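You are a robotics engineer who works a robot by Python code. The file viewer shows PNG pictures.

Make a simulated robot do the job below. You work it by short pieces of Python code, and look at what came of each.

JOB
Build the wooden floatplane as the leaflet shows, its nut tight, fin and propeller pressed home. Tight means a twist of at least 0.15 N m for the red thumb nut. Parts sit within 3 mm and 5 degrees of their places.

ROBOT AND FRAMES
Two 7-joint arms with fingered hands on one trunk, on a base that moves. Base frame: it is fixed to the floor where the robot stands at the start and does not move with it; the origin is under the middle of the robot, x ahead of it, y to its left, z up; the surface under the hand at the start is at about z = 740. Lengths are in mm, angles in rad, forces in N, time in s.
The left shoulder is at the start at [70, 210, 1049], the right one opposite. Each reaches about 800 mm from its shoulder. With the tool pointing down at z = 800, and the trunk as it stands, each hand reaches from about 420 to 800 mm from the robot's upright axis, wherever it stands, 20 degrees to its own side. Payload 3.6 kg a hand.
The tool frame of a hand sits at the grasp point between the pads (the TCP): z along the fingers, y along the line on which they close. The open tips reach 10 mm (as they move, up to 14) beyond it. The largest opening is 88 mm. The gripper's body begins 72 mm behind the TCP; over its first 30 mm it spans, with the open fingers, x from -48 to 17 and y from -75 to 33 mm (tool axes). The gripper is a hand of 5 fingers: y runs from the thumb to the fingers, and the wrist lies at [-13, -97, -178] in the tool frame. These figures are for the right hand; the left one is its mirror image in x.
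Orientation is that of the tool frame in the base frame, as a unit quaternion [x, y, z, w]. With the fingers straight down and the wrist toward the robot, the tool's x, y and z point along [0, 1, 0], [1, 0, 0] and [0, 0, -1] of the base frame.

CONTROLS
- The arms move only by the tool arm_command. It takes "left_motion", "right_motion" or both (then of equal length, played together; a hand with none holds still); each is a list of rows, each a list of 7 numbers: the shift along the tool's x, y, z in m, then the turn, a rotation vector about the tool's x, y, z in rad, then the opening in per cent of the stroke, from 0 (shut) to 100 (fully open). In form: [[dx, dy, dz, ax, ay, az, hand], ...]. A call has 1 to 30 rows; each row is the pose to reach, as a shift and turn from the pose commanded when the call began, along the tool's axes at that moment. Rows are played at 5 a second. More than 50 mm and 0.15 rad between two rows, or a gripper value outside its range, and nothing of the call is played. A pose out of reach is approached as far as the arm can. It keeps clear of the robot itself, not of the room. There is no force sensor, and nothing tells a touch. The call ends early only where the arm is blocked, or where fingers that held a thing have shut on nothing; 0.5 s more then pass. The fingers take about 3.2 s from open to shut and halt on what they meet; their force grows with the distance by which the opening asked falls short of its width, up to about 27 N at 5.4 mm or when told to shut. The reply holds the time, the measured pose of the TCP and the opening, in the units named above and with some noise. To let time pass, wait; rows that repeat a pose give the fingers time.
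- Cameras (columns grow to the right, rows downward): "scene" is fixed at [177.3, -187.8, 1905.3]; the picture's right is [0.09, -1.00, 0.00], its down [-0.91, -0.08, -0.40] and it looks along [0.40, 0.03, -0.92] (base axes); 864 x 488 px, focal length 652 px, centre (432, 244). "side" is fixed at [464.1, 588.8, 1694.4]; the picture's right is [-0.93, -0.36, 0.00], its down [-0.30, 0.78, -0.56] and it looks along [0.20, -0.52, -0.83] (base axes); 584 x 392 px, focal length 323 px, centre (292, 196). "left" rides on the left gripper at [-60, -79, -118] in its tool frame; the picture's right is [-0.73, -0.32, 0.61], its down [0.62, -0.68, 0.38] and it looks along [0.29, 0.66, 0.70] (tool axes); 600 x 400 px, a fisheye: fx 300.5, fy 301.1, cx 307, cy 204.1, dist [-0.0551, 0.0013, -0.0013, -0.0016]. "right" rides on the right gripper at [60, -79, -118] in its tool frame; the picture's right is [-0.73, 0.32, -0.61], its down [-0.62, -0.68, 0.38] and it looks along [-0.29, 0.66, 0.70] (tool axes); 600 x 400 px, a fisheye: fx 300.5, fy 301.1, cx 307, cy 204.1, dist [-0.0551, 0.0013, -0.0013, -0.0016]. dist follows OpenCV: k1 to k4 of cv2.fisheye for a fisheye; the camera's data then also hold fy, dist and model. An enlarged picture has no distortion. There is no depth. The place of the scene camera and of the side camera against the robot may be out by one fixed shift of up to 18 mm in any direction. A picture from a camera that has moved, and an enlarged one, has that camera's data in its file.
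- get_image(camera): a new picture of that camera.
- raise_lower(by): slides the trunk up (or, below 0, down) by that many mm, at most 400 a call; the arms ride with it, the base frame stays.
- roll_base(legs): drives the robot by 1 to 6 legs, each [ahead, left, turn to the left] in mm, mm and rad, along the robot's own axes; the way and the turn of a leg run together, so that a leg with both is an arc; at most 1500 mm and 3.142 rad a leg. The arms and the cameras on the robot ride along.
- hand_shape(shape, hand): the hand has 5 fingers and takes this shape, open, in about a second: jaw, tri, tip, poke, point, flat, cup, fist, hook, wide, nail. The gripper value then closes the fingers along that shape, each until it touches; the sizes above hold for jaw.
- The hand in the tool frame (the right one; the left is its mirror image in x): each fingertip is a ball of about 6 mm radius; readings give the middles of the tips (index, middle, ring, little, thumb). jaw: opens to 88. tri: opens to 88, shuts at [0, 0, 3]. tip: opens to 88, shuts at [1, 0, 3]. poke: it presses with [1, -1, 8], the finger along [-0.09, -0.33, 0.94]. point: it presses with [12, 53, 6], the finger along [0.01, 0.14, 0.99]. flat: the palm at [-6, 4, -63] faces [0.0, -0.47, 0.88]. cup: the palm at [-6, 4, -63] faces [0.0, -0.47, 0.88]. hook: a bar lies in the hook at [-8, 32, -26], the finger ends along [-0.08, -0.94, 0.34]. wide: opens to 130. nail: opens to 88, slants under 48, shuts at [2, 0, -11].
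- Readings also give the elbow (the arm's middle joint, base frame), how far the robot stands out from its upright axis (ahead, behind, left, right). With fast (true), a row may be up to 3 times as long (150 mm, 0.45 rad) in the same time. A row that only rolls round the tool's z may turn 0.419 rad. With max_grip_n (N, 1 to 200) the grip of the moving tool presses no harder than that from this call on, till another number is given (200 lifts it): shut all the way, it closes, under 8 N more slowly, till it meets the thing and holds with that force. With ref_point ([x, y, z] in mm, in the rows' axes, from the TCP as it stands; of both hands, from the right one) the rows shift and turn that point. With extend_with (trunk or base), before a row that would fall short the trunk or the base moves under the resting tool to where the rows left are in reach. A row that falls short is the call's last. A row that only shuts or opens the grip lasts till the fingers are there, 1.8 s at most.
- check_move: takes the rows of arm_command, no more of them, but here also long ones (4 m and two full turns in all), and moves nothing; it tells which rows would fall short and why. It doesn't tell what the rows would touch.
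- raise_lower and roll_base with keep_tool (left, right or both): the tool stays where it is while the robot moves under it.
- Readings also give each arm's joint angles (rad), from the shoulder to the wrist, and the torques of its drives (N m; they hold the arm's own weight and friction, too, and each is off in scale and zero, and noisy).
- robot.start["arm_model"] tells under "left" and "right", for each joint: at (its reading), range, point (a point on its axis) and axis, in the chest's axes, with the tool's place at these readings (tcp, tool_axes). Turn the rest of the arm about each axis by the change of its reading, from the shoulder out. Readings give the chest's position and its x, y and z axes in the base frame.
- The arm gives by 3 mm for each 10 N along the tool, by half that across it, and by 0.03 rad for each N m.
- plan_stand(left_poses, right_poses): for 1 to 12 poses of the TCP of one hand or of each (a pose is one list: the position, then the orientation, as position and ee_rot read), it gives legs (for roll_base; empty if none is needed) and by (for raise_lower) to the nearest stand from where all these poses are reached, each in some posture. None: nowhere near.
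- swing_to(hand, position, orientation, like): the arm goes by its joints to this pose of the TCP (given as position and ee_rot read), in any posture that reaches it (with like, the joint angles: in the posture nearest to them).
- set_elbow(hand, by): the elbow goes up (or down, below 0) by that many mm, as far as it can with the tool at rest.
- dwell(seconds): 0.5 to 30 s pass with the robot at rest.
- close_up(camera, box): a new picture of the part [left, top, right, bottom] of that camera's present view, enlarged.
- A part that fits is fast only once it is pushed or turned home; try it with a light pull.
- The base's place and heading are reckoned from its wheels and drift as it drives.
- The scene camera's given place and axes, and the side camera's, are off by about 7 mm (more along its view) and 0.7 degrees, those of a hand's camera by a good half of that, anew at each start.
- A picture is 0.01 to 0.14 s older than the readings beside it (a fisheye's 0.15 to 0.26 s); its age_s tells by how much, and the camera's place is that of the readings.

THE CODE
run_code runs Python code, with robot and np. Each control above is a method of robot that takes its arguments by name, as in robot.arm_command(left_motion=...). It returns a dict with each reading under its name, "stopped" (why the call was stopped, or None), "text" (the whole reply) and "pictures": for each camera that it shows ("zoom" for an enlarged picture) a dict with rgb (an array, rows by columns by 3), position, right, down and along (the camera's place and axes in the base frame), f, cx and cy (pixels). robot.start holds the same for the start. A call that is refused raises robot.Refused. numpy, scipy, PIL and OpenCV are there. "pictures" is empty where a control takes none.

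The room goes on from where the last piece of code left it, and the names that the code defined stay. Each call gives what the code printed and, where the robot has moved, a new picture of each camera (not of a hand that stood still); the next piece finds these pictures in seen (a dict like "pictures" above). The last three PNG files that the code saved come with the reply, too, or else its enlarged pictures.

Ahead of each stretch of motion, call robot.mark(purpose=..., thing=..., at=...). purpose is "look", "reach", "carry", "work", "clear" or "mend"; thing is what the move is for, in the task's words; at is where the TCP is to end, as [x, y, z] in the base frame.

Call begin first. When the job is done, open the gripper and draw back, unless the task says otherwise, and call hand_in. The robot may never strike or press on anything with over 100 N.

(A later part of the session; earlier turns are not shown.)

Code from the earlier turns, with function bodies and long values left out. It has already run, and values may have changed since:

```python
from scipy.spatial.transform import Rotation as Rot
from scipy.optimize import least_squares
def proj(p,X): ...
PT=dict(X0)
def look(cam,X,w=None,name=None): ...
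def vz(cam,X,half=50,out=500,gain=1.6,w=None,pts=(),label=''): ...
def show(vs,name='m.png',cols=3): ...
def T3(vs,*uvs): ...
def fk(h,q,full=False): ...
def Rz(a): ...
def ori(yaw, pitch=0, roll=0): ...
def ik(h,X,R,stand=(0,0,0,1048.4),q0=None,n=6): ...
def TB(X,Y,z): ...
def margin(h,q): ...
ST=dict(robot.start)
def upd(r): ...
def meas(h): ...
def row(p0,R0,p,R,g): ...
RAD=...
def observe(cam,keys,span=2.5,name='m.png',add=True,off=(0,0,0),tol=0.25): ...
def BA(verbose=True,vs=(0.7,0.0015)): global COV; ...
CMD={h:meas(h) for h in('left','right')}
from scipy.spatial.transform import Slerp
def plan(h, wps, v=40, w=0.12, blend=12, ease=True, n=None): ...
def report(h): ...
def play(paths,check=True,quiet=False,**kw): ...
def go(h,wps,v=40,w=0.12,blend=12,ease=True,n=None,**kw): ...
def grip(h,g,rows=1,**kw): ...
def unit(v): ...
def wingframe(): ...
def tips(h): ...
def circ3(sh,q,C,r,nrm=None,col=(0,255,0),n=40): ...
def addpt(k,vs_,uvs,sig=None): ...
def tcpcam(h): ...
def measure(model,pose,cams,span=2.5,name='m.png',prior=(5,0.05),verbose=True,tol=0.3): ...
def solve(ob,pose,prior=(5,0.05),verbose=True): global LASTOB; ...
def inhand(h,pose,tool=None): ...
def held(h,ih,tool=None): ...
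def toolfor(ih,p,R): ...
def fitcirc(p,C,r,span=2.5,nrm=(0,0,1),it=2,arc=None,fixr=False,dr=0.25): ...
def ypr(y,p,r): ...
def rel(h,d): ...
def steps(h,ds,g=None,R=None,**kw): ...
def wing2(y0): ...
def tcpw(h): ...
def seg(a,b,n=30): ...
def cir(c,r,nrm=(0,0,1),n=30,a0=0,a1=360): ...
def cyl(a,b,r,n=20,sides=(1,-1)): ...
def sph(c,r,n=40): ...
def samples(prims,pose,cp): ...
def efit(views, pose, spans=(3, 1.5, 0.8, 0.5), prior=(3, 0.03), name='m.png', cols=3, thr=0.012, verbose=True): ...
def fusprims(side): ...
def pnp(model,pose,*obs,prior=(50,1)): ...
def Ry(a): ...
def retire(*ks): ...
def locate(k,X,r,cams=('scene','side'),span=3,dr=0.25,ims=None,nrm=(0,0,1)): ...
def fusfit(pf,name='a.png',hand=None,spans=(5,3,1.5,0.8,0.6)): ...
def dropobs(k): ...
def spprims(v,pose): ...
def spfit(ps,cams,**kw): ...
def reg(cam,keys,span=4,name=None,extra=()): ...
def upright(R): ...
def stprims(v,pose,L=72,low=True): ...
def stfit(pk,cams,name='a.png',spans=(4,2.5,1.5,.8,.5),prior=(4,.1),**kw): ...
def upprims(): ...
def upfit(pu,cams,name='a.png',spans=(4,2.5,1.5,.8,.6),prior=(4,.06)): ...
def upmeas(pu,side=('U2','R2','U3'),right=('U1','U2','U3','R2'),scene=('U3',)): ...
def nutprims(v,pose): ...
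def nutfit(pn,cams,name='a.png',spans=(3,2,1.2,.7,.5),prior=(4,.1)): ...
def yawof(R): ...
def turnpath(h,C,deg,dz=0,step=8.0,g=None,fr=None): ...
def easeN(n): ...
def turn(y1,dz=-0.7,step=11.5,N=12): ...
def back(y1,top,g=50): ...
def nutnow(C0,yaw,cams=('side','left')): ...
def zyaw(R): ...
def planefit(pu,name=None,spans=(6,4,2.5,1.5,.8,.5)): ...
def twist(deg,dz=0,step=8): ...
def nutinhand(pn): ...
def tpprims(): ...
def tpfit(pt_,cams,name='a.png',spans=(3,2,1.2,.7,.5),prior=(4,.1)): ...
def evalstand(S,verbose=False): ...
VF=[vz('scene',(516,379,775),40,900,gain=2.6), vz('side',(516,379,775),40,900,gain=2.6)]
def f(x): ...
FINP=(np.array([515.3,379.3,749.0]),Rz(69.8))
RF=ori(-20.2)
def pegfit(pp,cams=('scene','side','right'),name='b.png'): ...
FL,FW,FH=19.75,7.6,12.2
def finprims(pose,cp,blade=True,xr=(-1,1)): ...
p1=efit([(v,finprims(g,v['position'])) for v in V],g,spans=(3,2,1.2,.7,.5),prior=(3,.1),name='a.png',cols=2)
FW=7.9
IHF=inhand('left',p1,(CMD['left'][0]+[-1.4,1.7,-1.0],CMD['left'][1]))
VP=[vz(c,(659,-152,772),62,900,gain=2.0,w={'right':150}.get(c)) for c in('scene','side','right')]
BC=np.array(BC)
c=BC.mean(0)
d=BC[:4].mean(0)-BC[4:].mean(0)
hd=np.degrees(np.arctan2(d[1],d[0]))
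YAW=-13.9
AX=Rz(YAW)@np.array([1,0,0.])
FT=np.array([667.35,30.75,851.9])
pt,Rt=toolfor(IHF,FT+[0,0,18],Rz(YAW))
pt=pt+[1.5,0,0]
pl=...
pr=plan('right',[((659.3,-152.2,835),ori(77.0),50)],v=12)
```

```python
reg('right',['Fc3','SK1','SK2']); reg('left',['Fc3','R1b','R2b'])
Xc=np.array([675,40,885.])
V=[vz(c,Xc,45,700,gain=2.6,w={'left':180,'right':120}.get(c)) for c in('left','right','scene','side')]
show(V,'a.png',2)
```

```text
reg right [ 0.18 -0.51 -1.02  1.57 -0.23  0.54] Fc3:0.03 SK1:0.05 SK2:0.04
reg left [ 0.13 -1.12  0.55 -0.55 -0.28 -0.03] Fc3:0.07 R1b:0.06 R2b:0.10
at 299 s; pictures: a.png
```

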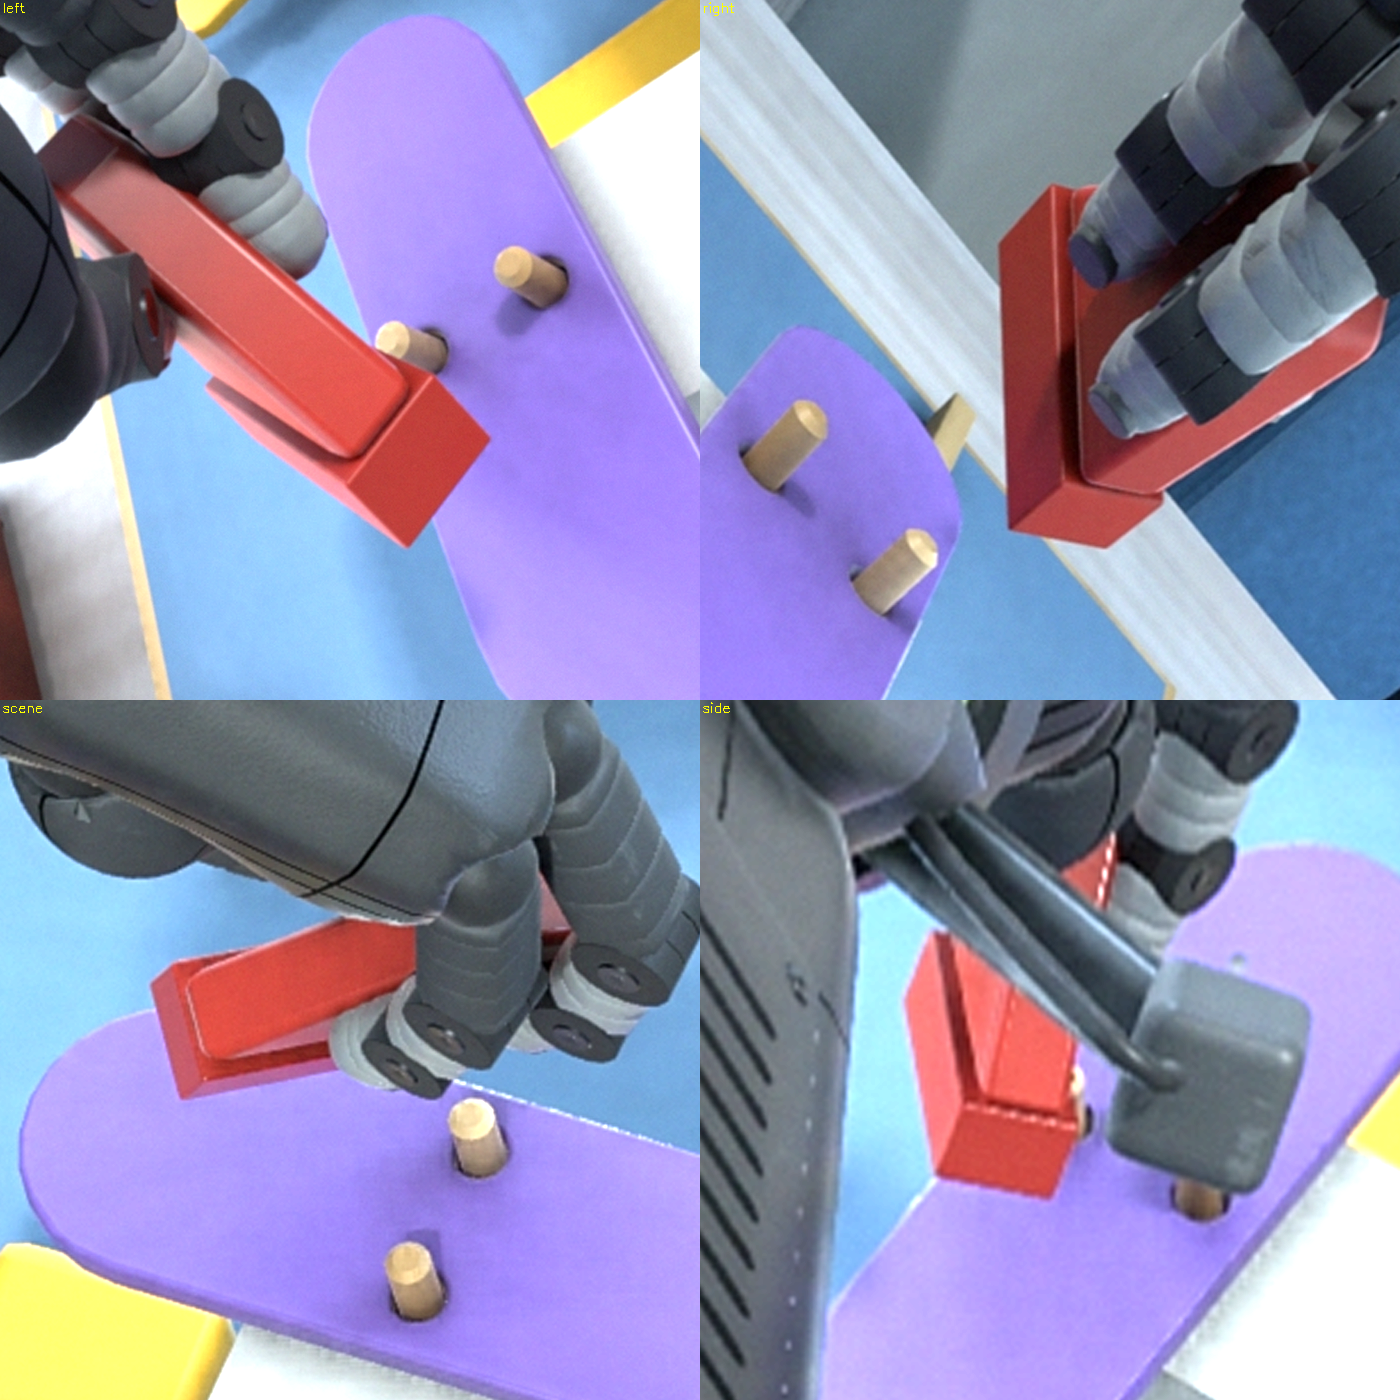

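```python
L,Rr,sc,sd=V
ob=[(L,(-1,-1,1),(432,372)),(L,(-1,-1,0),(491,438)),(L,(-1,1,0),(409,549)),(L,(-1,1,1),(346,483)),(Rr,(1,-1,0),(309,529)),(Rr,(1,1,0),(405,548)),(Rr,(1,1,1),(462,499)),(Rr,(-1,-1,0),(299,245)),(Rr,(-1,-1,1),(354,184)),(sc,(-1,-1,0),(183,399)),(sc,(-1,1,0),(151,285)),(sd,(-1,1,0),(238,478)),(sd,(-1,-1,0),(352,499))]
def cornfit(ob,g):
    def f(x):
        R=Rot.from_rotvec(x[3:]).as_matrix()@g[1]; return np.concatenate([proj(v,x[:3]+R@(np.array(m)*[FL,FW,FH]))-uv for v,m,uv in ob])
    s=least_squares(f,np.r_[g[0],0,0,0]); print(s.fun.round(1)); return s.x[:3],Rot.from_rotvec(s.x[3:]).as_matrix()@g[1]
g=cornfit(ob,(Xc,Rz(-65)))
p1=efit([(v,finprims(g,v['position'],blade=v is L)) for v in V],g,spans=(1,.6,.4),prior=(3,.05),name='a.png',cols=2)
IHF=inhand('left',p1); print(IHF)
x,R=tcpw('left'); print('tips in fin',((x+np.array(ST['left_fingertips'])@R.T)-p1[0])@p1[1])
pt,Rt=toolfor(IHF,FT+[0,0,13],Rz(YAW)); print(pt,Rt,yawof(Rt))
S=(169.8,197,-7.9,1225); print(ik('left',pt,Rt,S,np.array(ST['left_joint angles']),1))
```

```text
[-1.2 -0.8  1.3  0.  -0.7  0.5 -3.6  0.6 -2.5 -0.1  0.7  0.6  4.3  1.9 -3.1 -0.9 -2.1 -2.8 -0.2  3.2  1.  -0.8 -3.2  0.2  0.8  2.3]
efit [682.58  46.76 879.55] ypr [-62.64  18.94  21.25] sd [0.05 0.08 0.06] [0.22 0.18 0.13] left:169/0.10 right:135/0.10 scene:123/0.10 side:134/0.05
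(array([  4.72, -20.03,  21.17]), array([[ 0.55,  0.83, -0.09],
       [ 0.75, -0.44,  0.49],
       [ 0.37, -0.34, -0.87]]))
left registered true-cmd [-1.03  1.44 -0.13] [-0.71  2.41  4.72]
tips in fin [[-3.09 -9.95 27.77]
 [16.11 -8.13 28.51]
 [-9.11 31.46 71.48]
 [-5.61 41.73 74.42]
 [10.63 10.11 28.87]]
[670.39  24.16 893.52] [[ 0.73  0.62  0.28]
 [ 0.68 -0.61 -0.41]
 [-0.09  0.49 -0.87]] -44.3632931133947
(np.float64(0.01700247325581377), array([ 1.46,  0.22, -2.21,  1.69,  2.86,  0.77, -0.97]), array([ 569.71,  398.63, 1176.03]))
at 299 s; pictures: a.png
```

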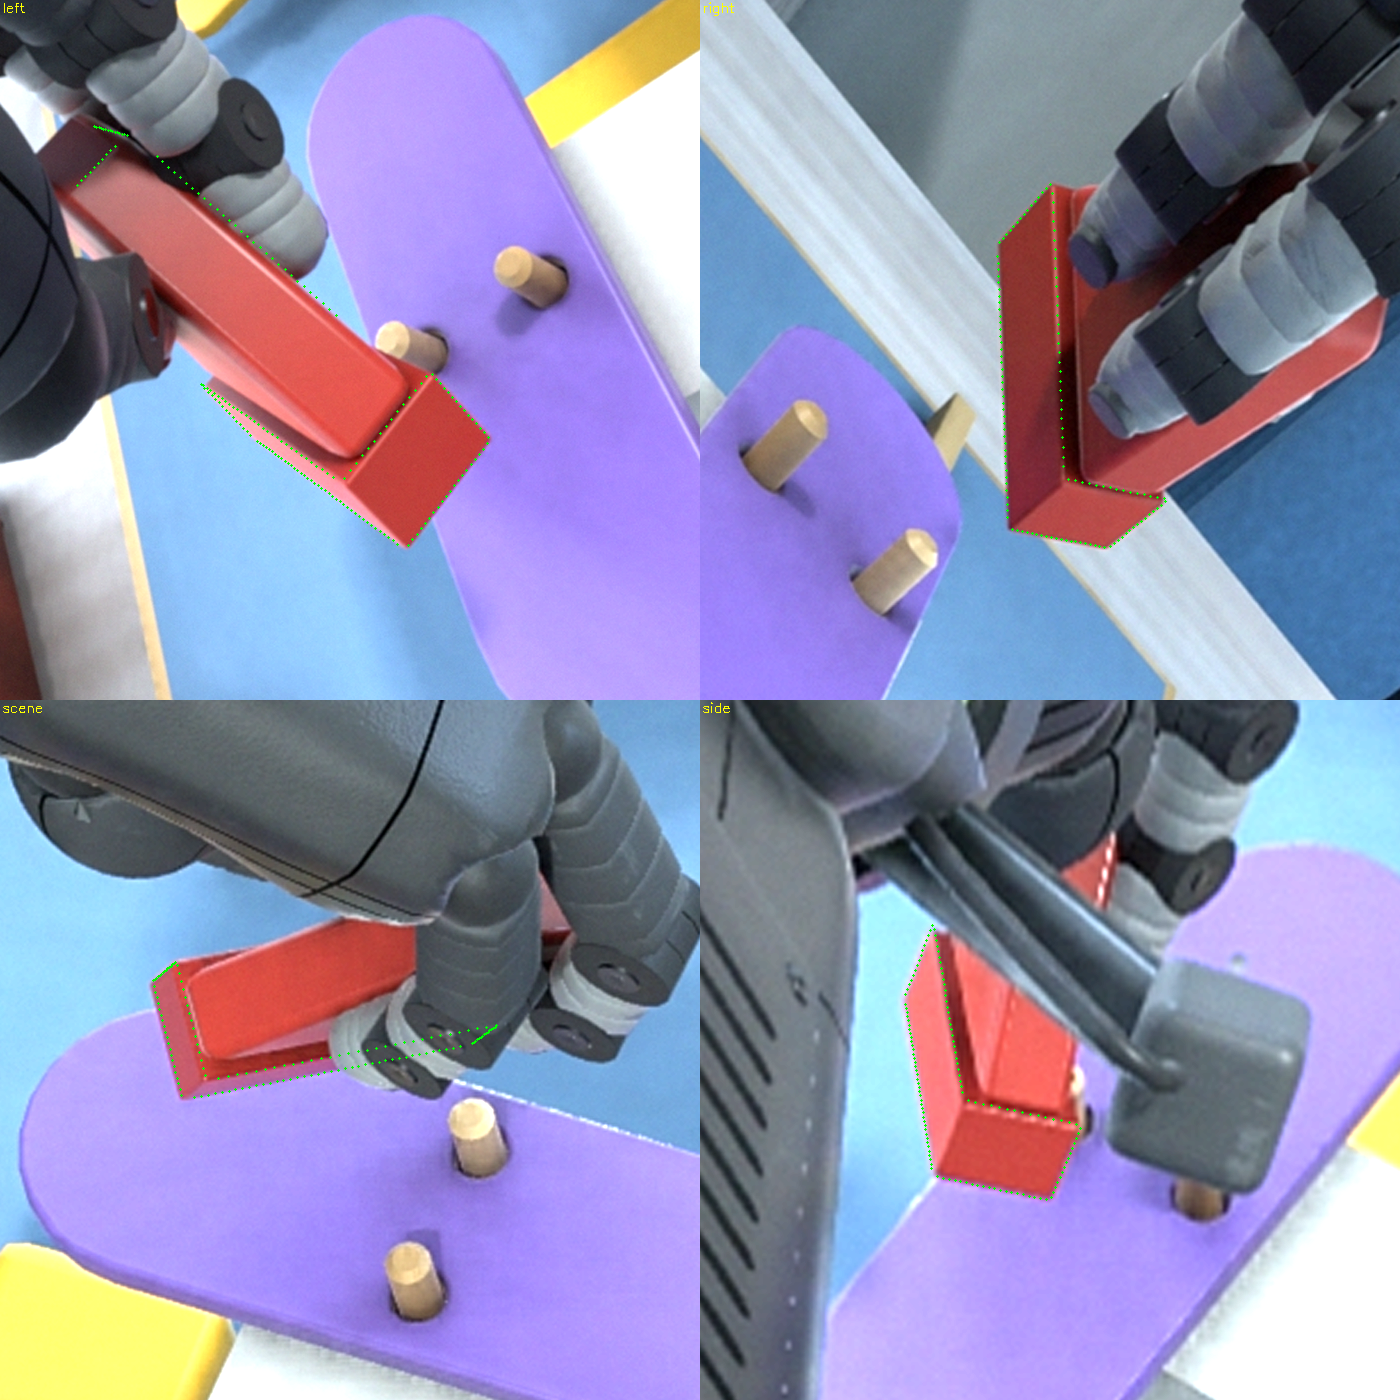

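```python
print(ST['left_fingertips']); upd(robot.dwell(seconds=0.5)); print(ST['left_fingertips'],ST['left_width'],ST['clock'])
def finfit(g,cams=('left','right','scene'),spans=(1.5,1,.6,.4),prior=(3,.05),name='a.png',doreg=True):
    if doreg:
        if 'right' in cams: reg('right',['Fc3','SK1','SK2'])
        if 'left' in cams: reg('left',['Fc3','R1b','R2b'])
    V=[vz(c,g[0]+[0,0,5],36,600,gain=2.6,w={'left':170,'right':100}.get(c)) for c in cams]
    return efit([(v,finprims(g,v['position'],blade=False)) for v in V],g,spans=spans,prior=prior,name=name,cols=3)
p2=finfit(p1)
```

```text
[[-6.4, -3.0, -0.7], [5.5, 11.0, 5.2], [20.9, -4.0, -54.7], [31.1, -4.4, -59.4], [17.7, -0.9, -3.3]]
[[-6.4, -3.0, -0.7], [5.5, 11.0, 5.2], [20.9, -4.0, -54.7], [31.1, -4.4, -59.4], [17.7, -0.9, -3.3]] 0.6 299.6
reg right [ 0.25 -0.54 -1.08  1.7   0.12  0.57] Fc3:0.03 SK1:0.06 SK2:0.04
reg left [ 0.24 -0.88  0.25 -0.7   0.01 -0.07] Fc3:0.06 R1b:0.05 R2b:0.10
efit [682.54  47.47 879.57] ypr [-62.43  18.87  21.34] sd [0.06 0.1  0.08] [0.29 0.3  0.21] left:134/0.06 right:133/0.09 scene:119/0.10
at 300 s; pictures: scene, side, a.png
```

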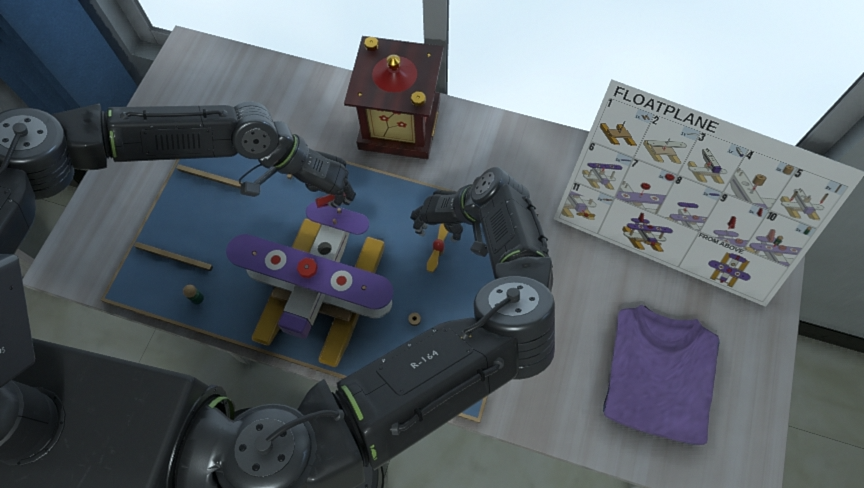

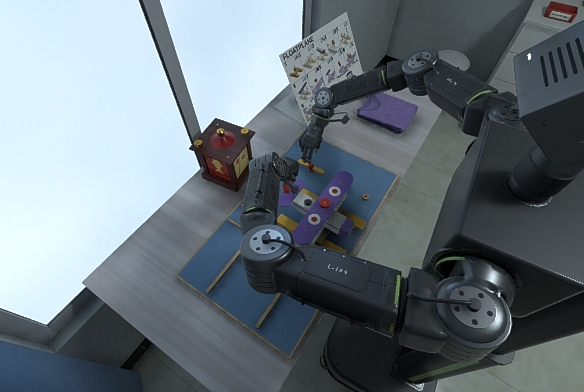

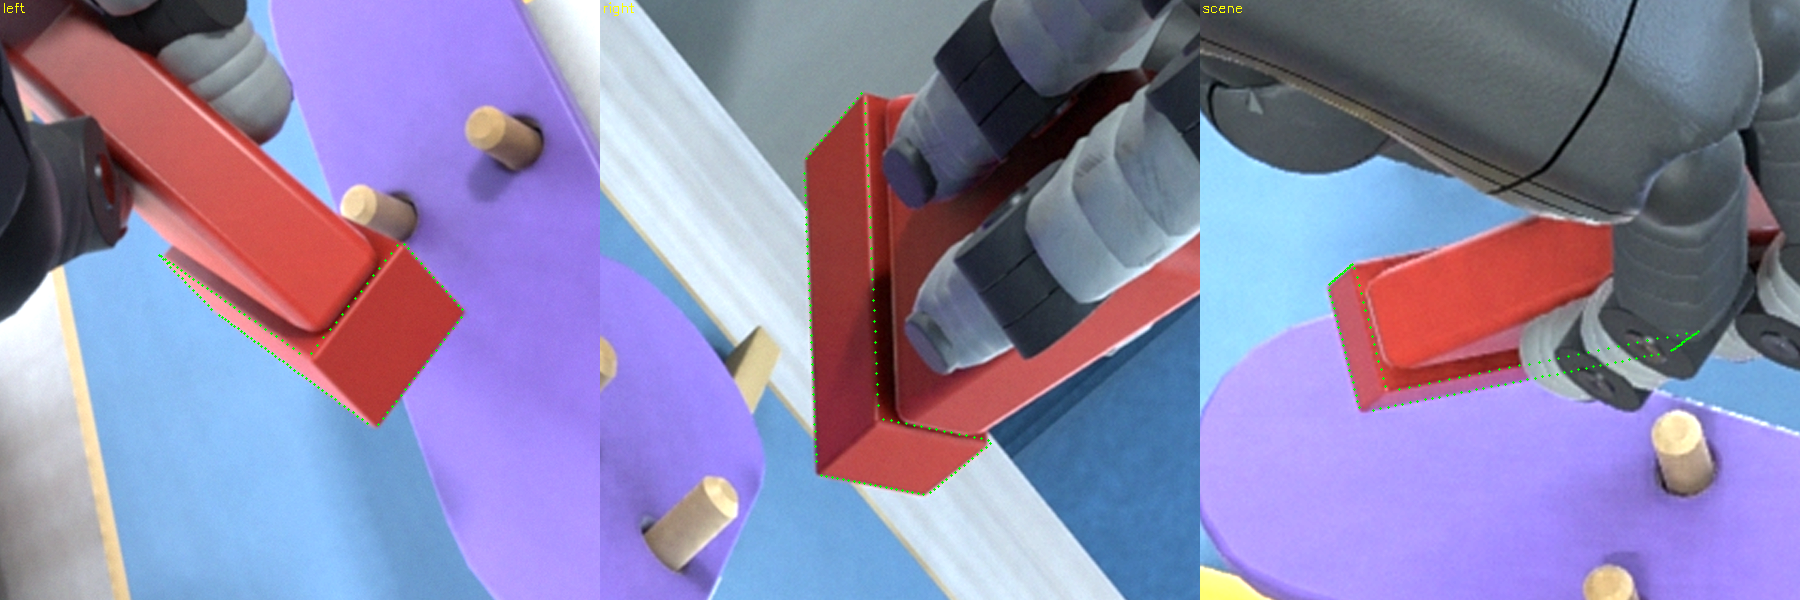

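```python
for k in('R1b','R2b'):
    X,_=locate(k,PT[k],RAD[k]); print(X-PT[k]); PT[k]=np.r_[X[:2],(X[2]+PT[k][2])/2]
p2=finfit(p2,cams=('left','right','scene','side'),name=None); IHF=inhand('left',p2)
sl=Slerp([0,1],Rot.from_matrix([p2[1],Rz(YAW)])); W=[]
for t in(0.25,0.5,0.75,1):
    W.append(toolfor(IHF,p2[0]*(1-t)+t*(FT+[0,0,15.5])+[0,0,8*t*(1-t)],sl(t).as_matrix())+(0,))
pl=plan('left',W,v=15,w=0.08,blend=2); print(len(pl))
t=robot.check_move(left_motion=[row(*CMD['left'],*q) for q in pl]); print(t['text'])
```

```text
R1b [536.54   0.69 882.14] [0. 0.]
[ 0.05 -0.04 -0.11]
R2b [564.81 117.36 882.19] [0.02 0.02]
[-0.03  0.03 -0.06]
reg right [ 0.22 -0.55 -1.06  1.84  0.14  0.48] Fc3:0.04 SK1:0.08 SK2:0.06
reg left [ 0.25 -0.88  0.21 -1.05 -0.13 -0.31] Fc3:0.05 R1b:0.06 R2b:0.09
efit [682.6   47.39 879.53] ypr [-62.54  18.69  21.4 ] sd [0.05 0.09 0.06] [0.22 0.23 0.15] left:134/0.08 right:133/0.09 scene:118/0.11 side:133/0.06
15
every row is in reach
left fingertips at the last pose, as now bent (base frame): [[663.0, 22.0, 897.0], [682.0, 19.0, 898.0], [667.0, 64.0, 941.0], [673.0, 73.0, 943.0], [680.0, 38.0, 898.0]]
at 300 s; pictures: scene, side, 1601_zoom.png, 1602_zoom.png, 1603_zoom.png
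```

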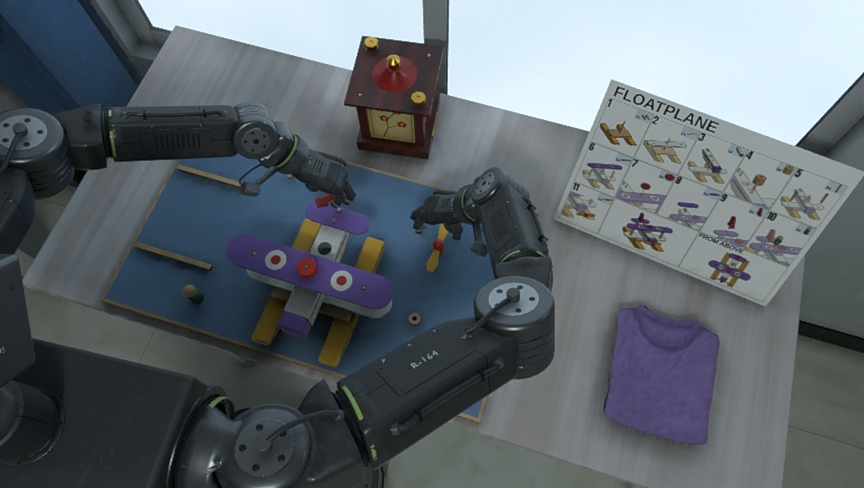

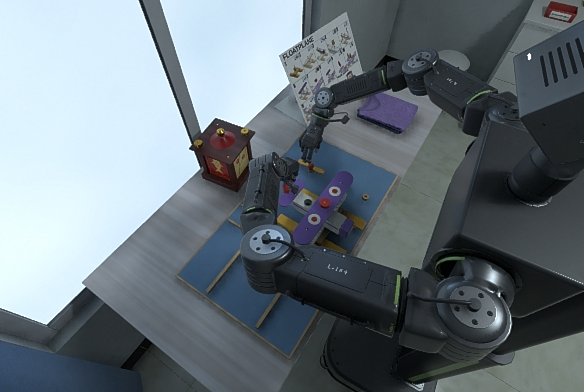

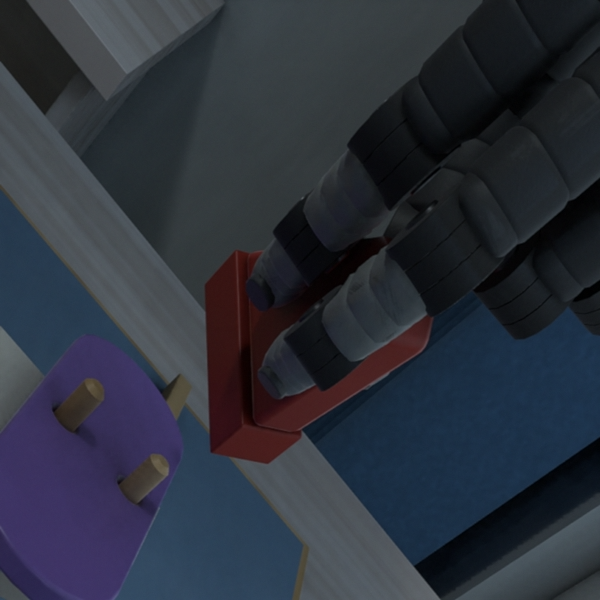

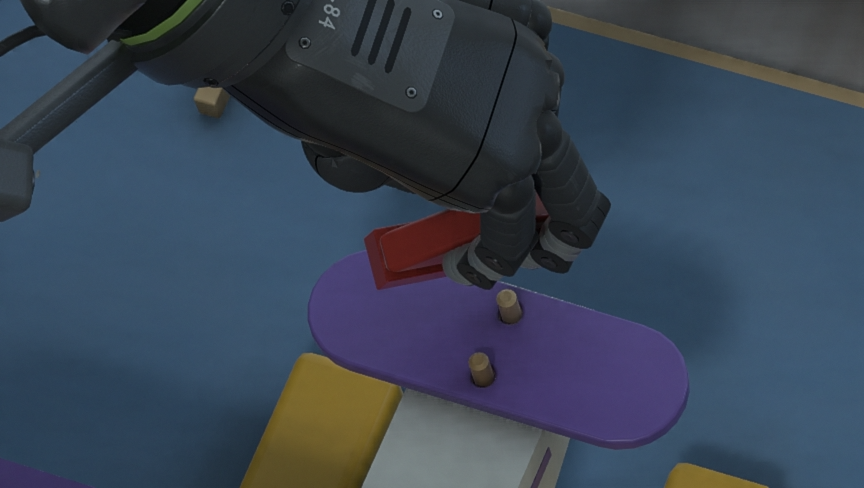

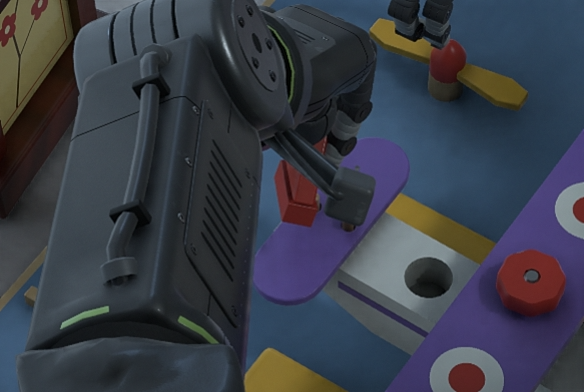

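```python
robot.mark(purpose='mend',thing='fin',at=pl[-1][0].tolist())
play({'left':pl}); print(ST['left_fingertips'])
p3=finfit(held('left',IHF),spans=(4,2.5,1.5,1,.6,.4))
print((p3[0]-FT)@Rz(YAW))
```

```text
left t 302.9 cmd [670.92  23.85 896.31] meas-cmd [-2.12  1.75  1.69] mrad [ 0.14  4.11 -2.84] w 0.6 q [0.728, 0.367, -1.264, 1.735, 0.026, -0.667, 0.96] chest z 1222.6
[[-6.4, -3.0, -0.7], [5.5, 11.0, 5.2], [20.9, -4.0, -54.7], [31.1, -4.4, -59.4], [17.7, -0.9, -3.3]]
reg right [ 0.3  -0.52 -1.    1.55  0.33  0.58] Fc3:0.03 SK1:0.04 SK2:0.02
reg left [ 0.97 -0.59 -0.13  0.34  0.67 -0.6 ] Fc3:0.03
efit [665.95  32.74 868.26] ypr [-13.83   1.53  -0.51] sd [0.05 0.07 0.06] [0.4  0.26 0.19] left:116/0.09 right:134/0.03 scene:96/0.17
[-1.84  1.6  16.36]
at 303 s; pictures: scene, left, side, a.png
```

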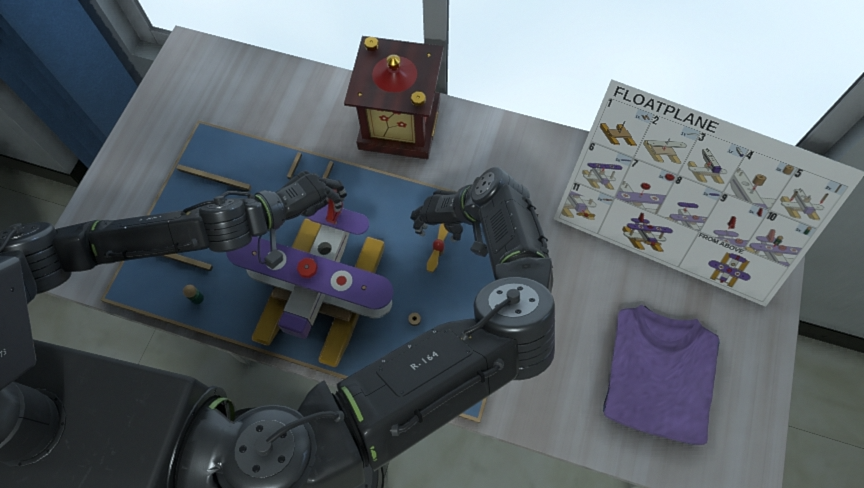

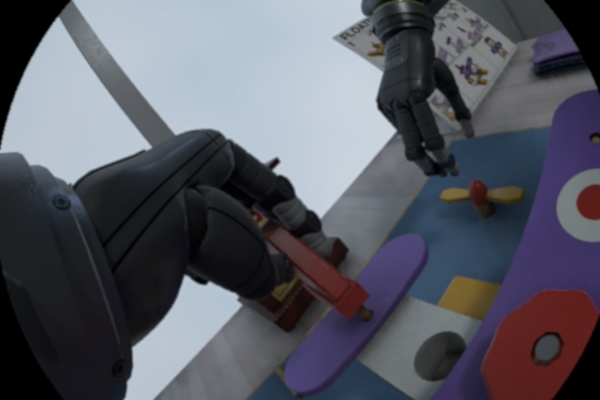

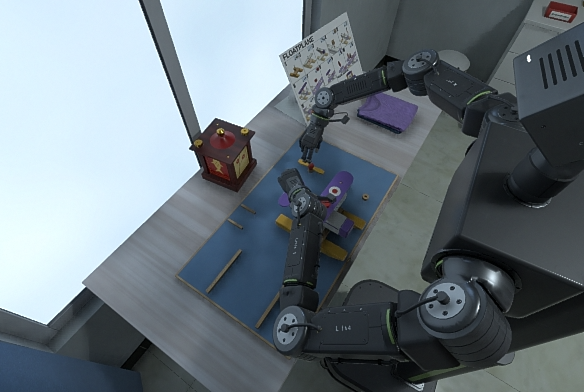

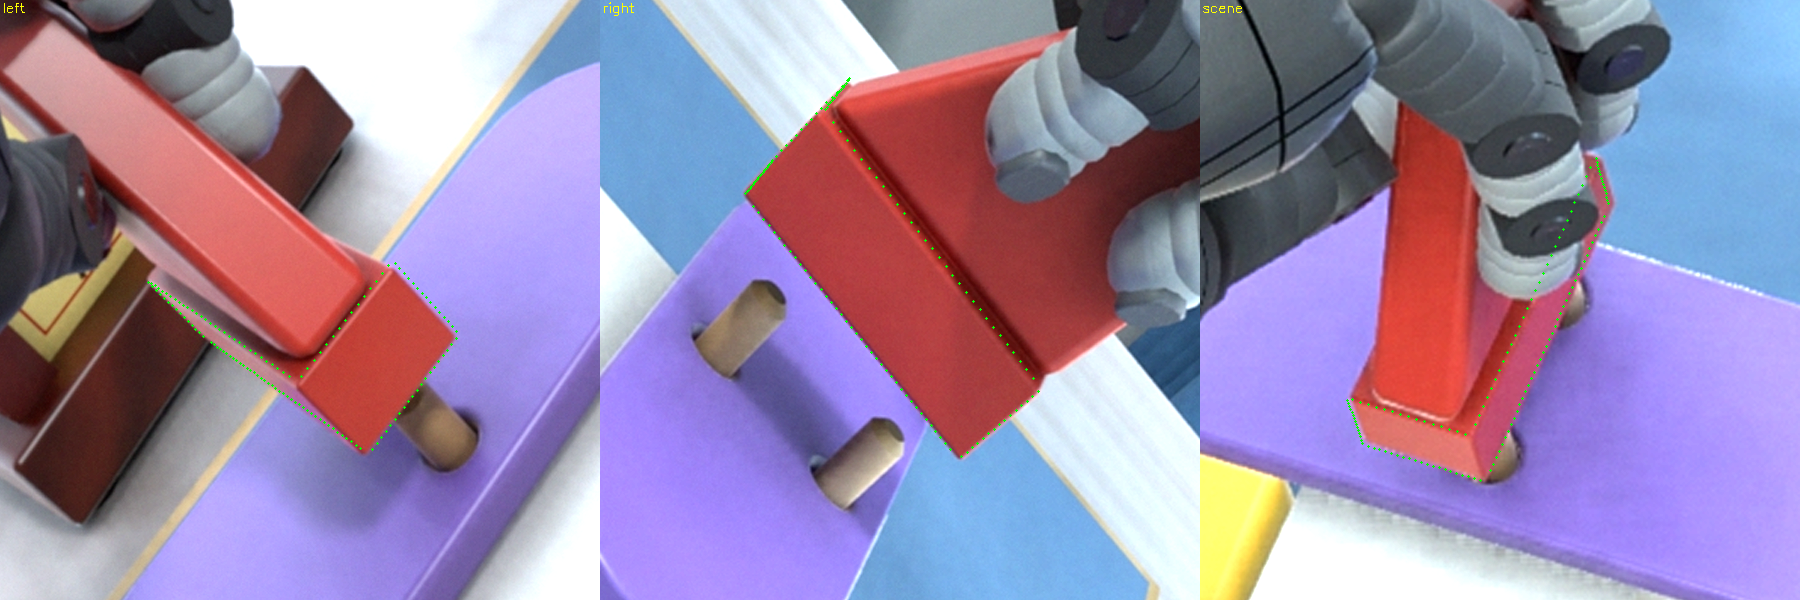

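```python
def pegpts(): return [FT+s*11*AX+[0,0,9.9] for s in(1,-1)]
V=[vz(c,FT+[0,0,14],28,900,gain=2.6,w={'left':130,'right':100}.get(c)) for c in('left','right','scene')]
for v in V:
    for s_ in(1,-1):
        for z in(0.0,9.05): circ3(v['show'],v,FT+s_*11*AX+[0,0,z],3,(0,0,1),n=30)
show(V[:2],'a.png',2); show(V[2:],'b.png',1)
```

```text
at 303 s; pictures: a.png, b.png
```

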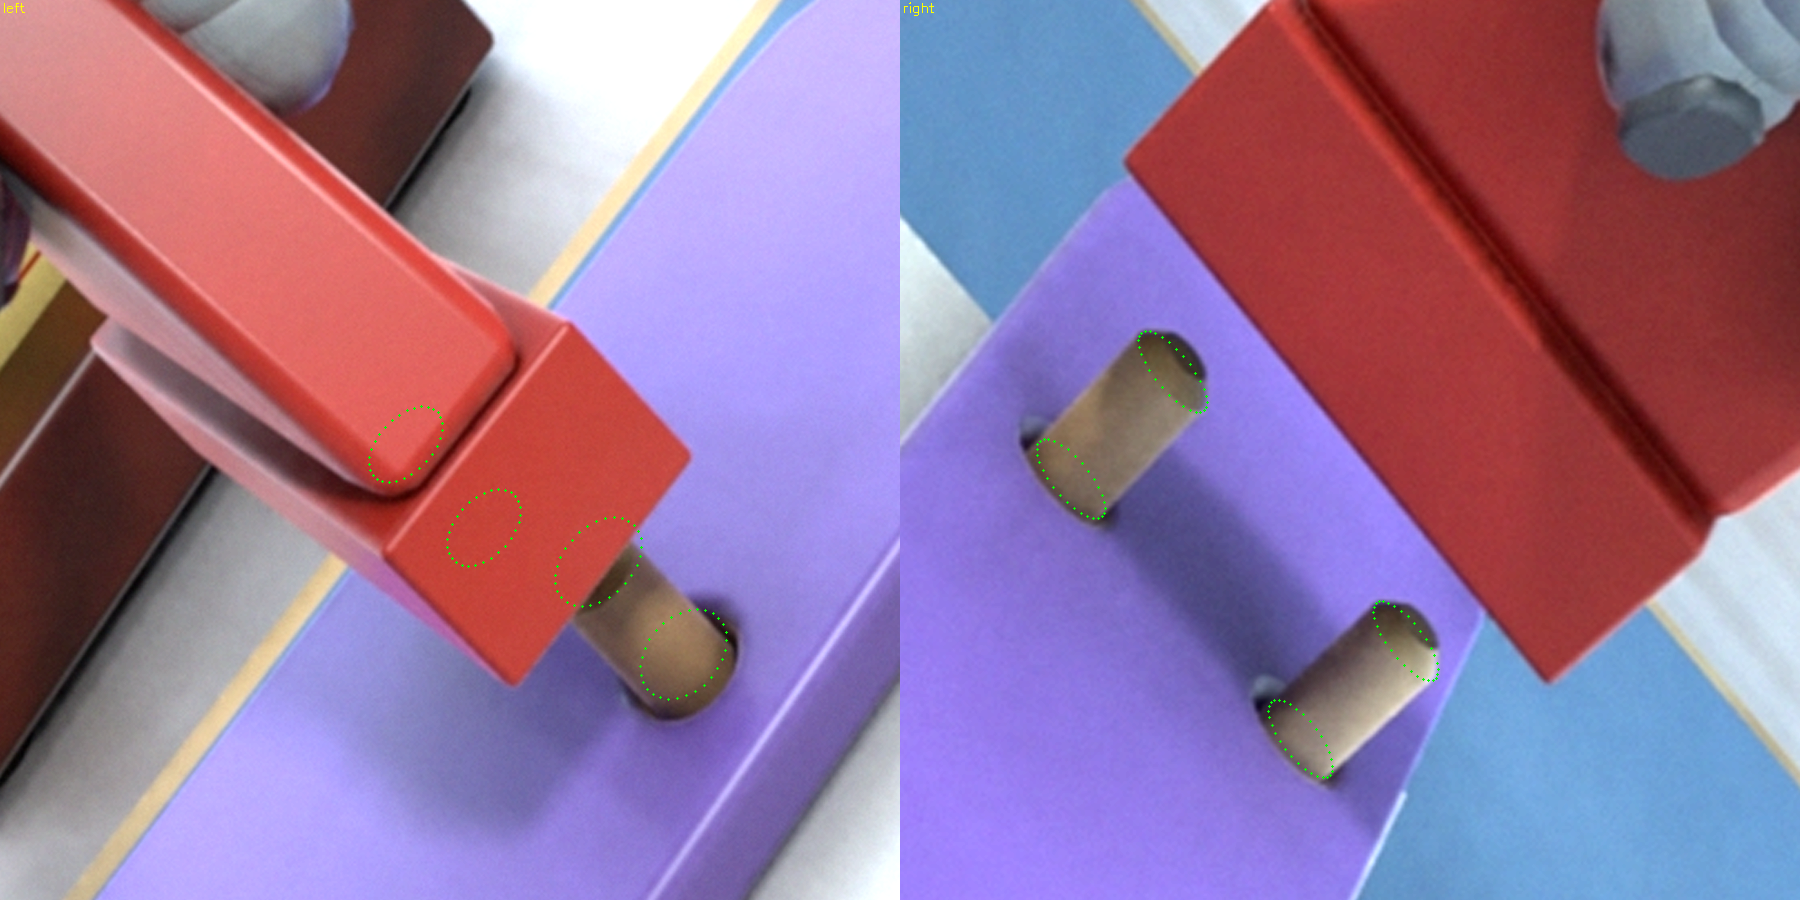

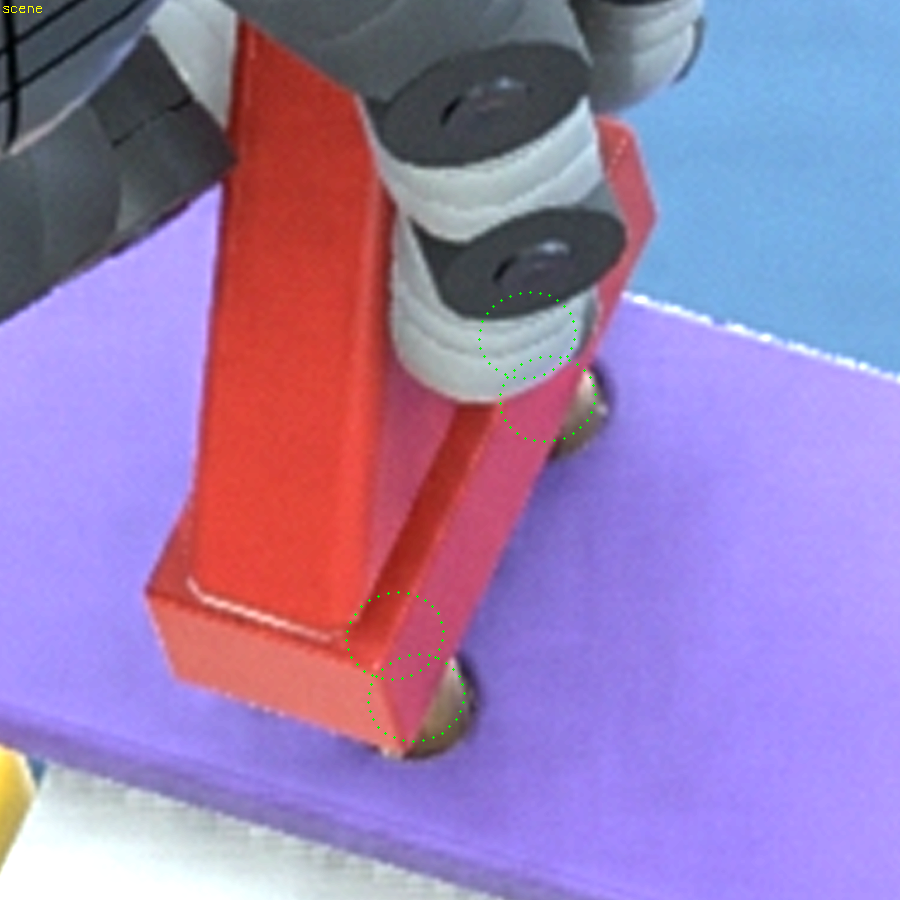

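```python
L,Rr,sc=V
ob=[(L,(-1,-1,1),(568,320)),(L,(-1,-1,0),(692,457)),(L,(-1,1,0),(514,688)),(L,(-1,1,1),(382,553)),(L,(1,1,1),(87,342)),(Rr,(-1,-1,0),(222,162)),(Rr,(1,-1,0),(648,685)),(Rr,(1,-1,1),(803,552)),(Rr,(-1,-1,1),(371,7)),(sc,(-1,1,1),(144,591)),(sc,(-1,1,0),(174,678)),(sc,(-1,-1,1),(378,667)),(sc,(-1,-1,0),(405,753)),(sc,(1,-1,0),(659,213)),(sc,(1,-1,1),(632,125))]
def f(x):
    R=Rot.from_rotvec(x[3:6]).as_matrix()@Rz(YAW)
    return np.r_[np.concatenate([proj(v,x[:3]+R@(np.array(m)*x[6:9]))+(x[9:11] if v is L else 0)-uv for v,m,uv in ob]),(x[9:11]-[-4,6])*0.5]
s=least_squares(f,np.r_[p3[0],0,0,0,FL,FW,FH,0,0]); print(s.fun.round(1)); R=Rot.from_rotvec(s.x[3:6]).as_matrix()@Rz(YAW)
print((s.x[:3]-FT)@Rz(YAW),Rot.from_matrix(R).as_euler('ZYX',degrees=True),s.x[6:])
p3=(s.x[:3].copy(),R); FL,FW,FH=s.x[6:9]
```

```text
[ 0.3  1.1 -0.2  0.2 -0.9 -0.8 -0.9 -0.3  2.1 -0.4  4.2  3.2  3.1  2.4  3.5  1.6  3.2 -0.9 -1.4  3.  -1.4  1.1  0.1  3.   1.   1.6 -2.3  3.6 -0.5
  3.2 -1.   0.3]
[-1.51  1.26 16.58] [-14.85   1.05  -0.38] [19.85  7.83 11.65 -5.9   6.58]
at 303 s; pictures: none, as the robot has not moved
```

```python
p3=(FT+Rz(YAW)@[-1.6,1.35,16.5],Rot.from_euler('ZYX',[-14.5,1.2,-0.4],degrees=True).as_matrix()); IHF=inhand('left',p3)
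pt,Rt=toolfor(IHF,FT+[0,0,11.6],Rz(YAW))
robot.mark(purpose='carry',thing='fin',at=pt.tolist())
play({'left':[(pt+[0,0,2.5],Rt,0),(pt,Rt,0)]})
p4=finfit(held('left',IHF),spans=(2,1.2,.7,.4)); print((p4[0]-FT)@Rz(YAW))
p5=finfit(p4,cams=('right','scene'),spans=(1,.7,.4),name=None,doreg=False); print((p5[0]-FT)@Rz(YAW))
V=[vz(c,FT+[0,0,10],28,900,gain=2.6,w={'left':130,'right':100}.get(c)) for c in('left','right','scene')]
for v in V:
    for s_ in(1,-1):
        for z in(0.0,9.05): circ3(v['show'],v,FT+s_*11*AX+[0,0,z],3,(0,0,1),n=30)
show(V[:2],'b.png',2); show(V[2:],'c.png',1)
```

```text
left t 303.7 cmd [671.62  22.15 891.49] meas-cmd [-1.52  1.15  1.01] mrad [ 0.73  2.76 -4.21] w 0.6 q [0.702, 0.349, -1.255, 1.719, -0.031, -0.663, 0.965] chest z 1222.6
reg right [ 0.1  -0.62 -1.18  1.8   0.29  0.54] Fc3:0.04 SK1:0.06 SK2:0.03
reg left [ 1.45 -1.69  0.25  1.06  0.76 -1.03] Fc3:0.05
efit [667.11  29.82 864.84] ypr [-13.49   0.06  -1.12] sd [0.07 0.07 0.07] [0.44 0.27 0.18] left:127/0.14 right:134/0.10 scene:128/0.12
[-0.01 -0.96 12.94]
efit [667.03  29.61 864.67] ypr [-13.95  -0.38  -2.52] sd [0.06 0.07 0.08] [0.49 0.29 0.28] right:132/0.05 scene:124/0.08
[-0.03 -1.19 12.77]
at 304 s; pictures: scene, left, side, a.png, b.png, c.png
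```

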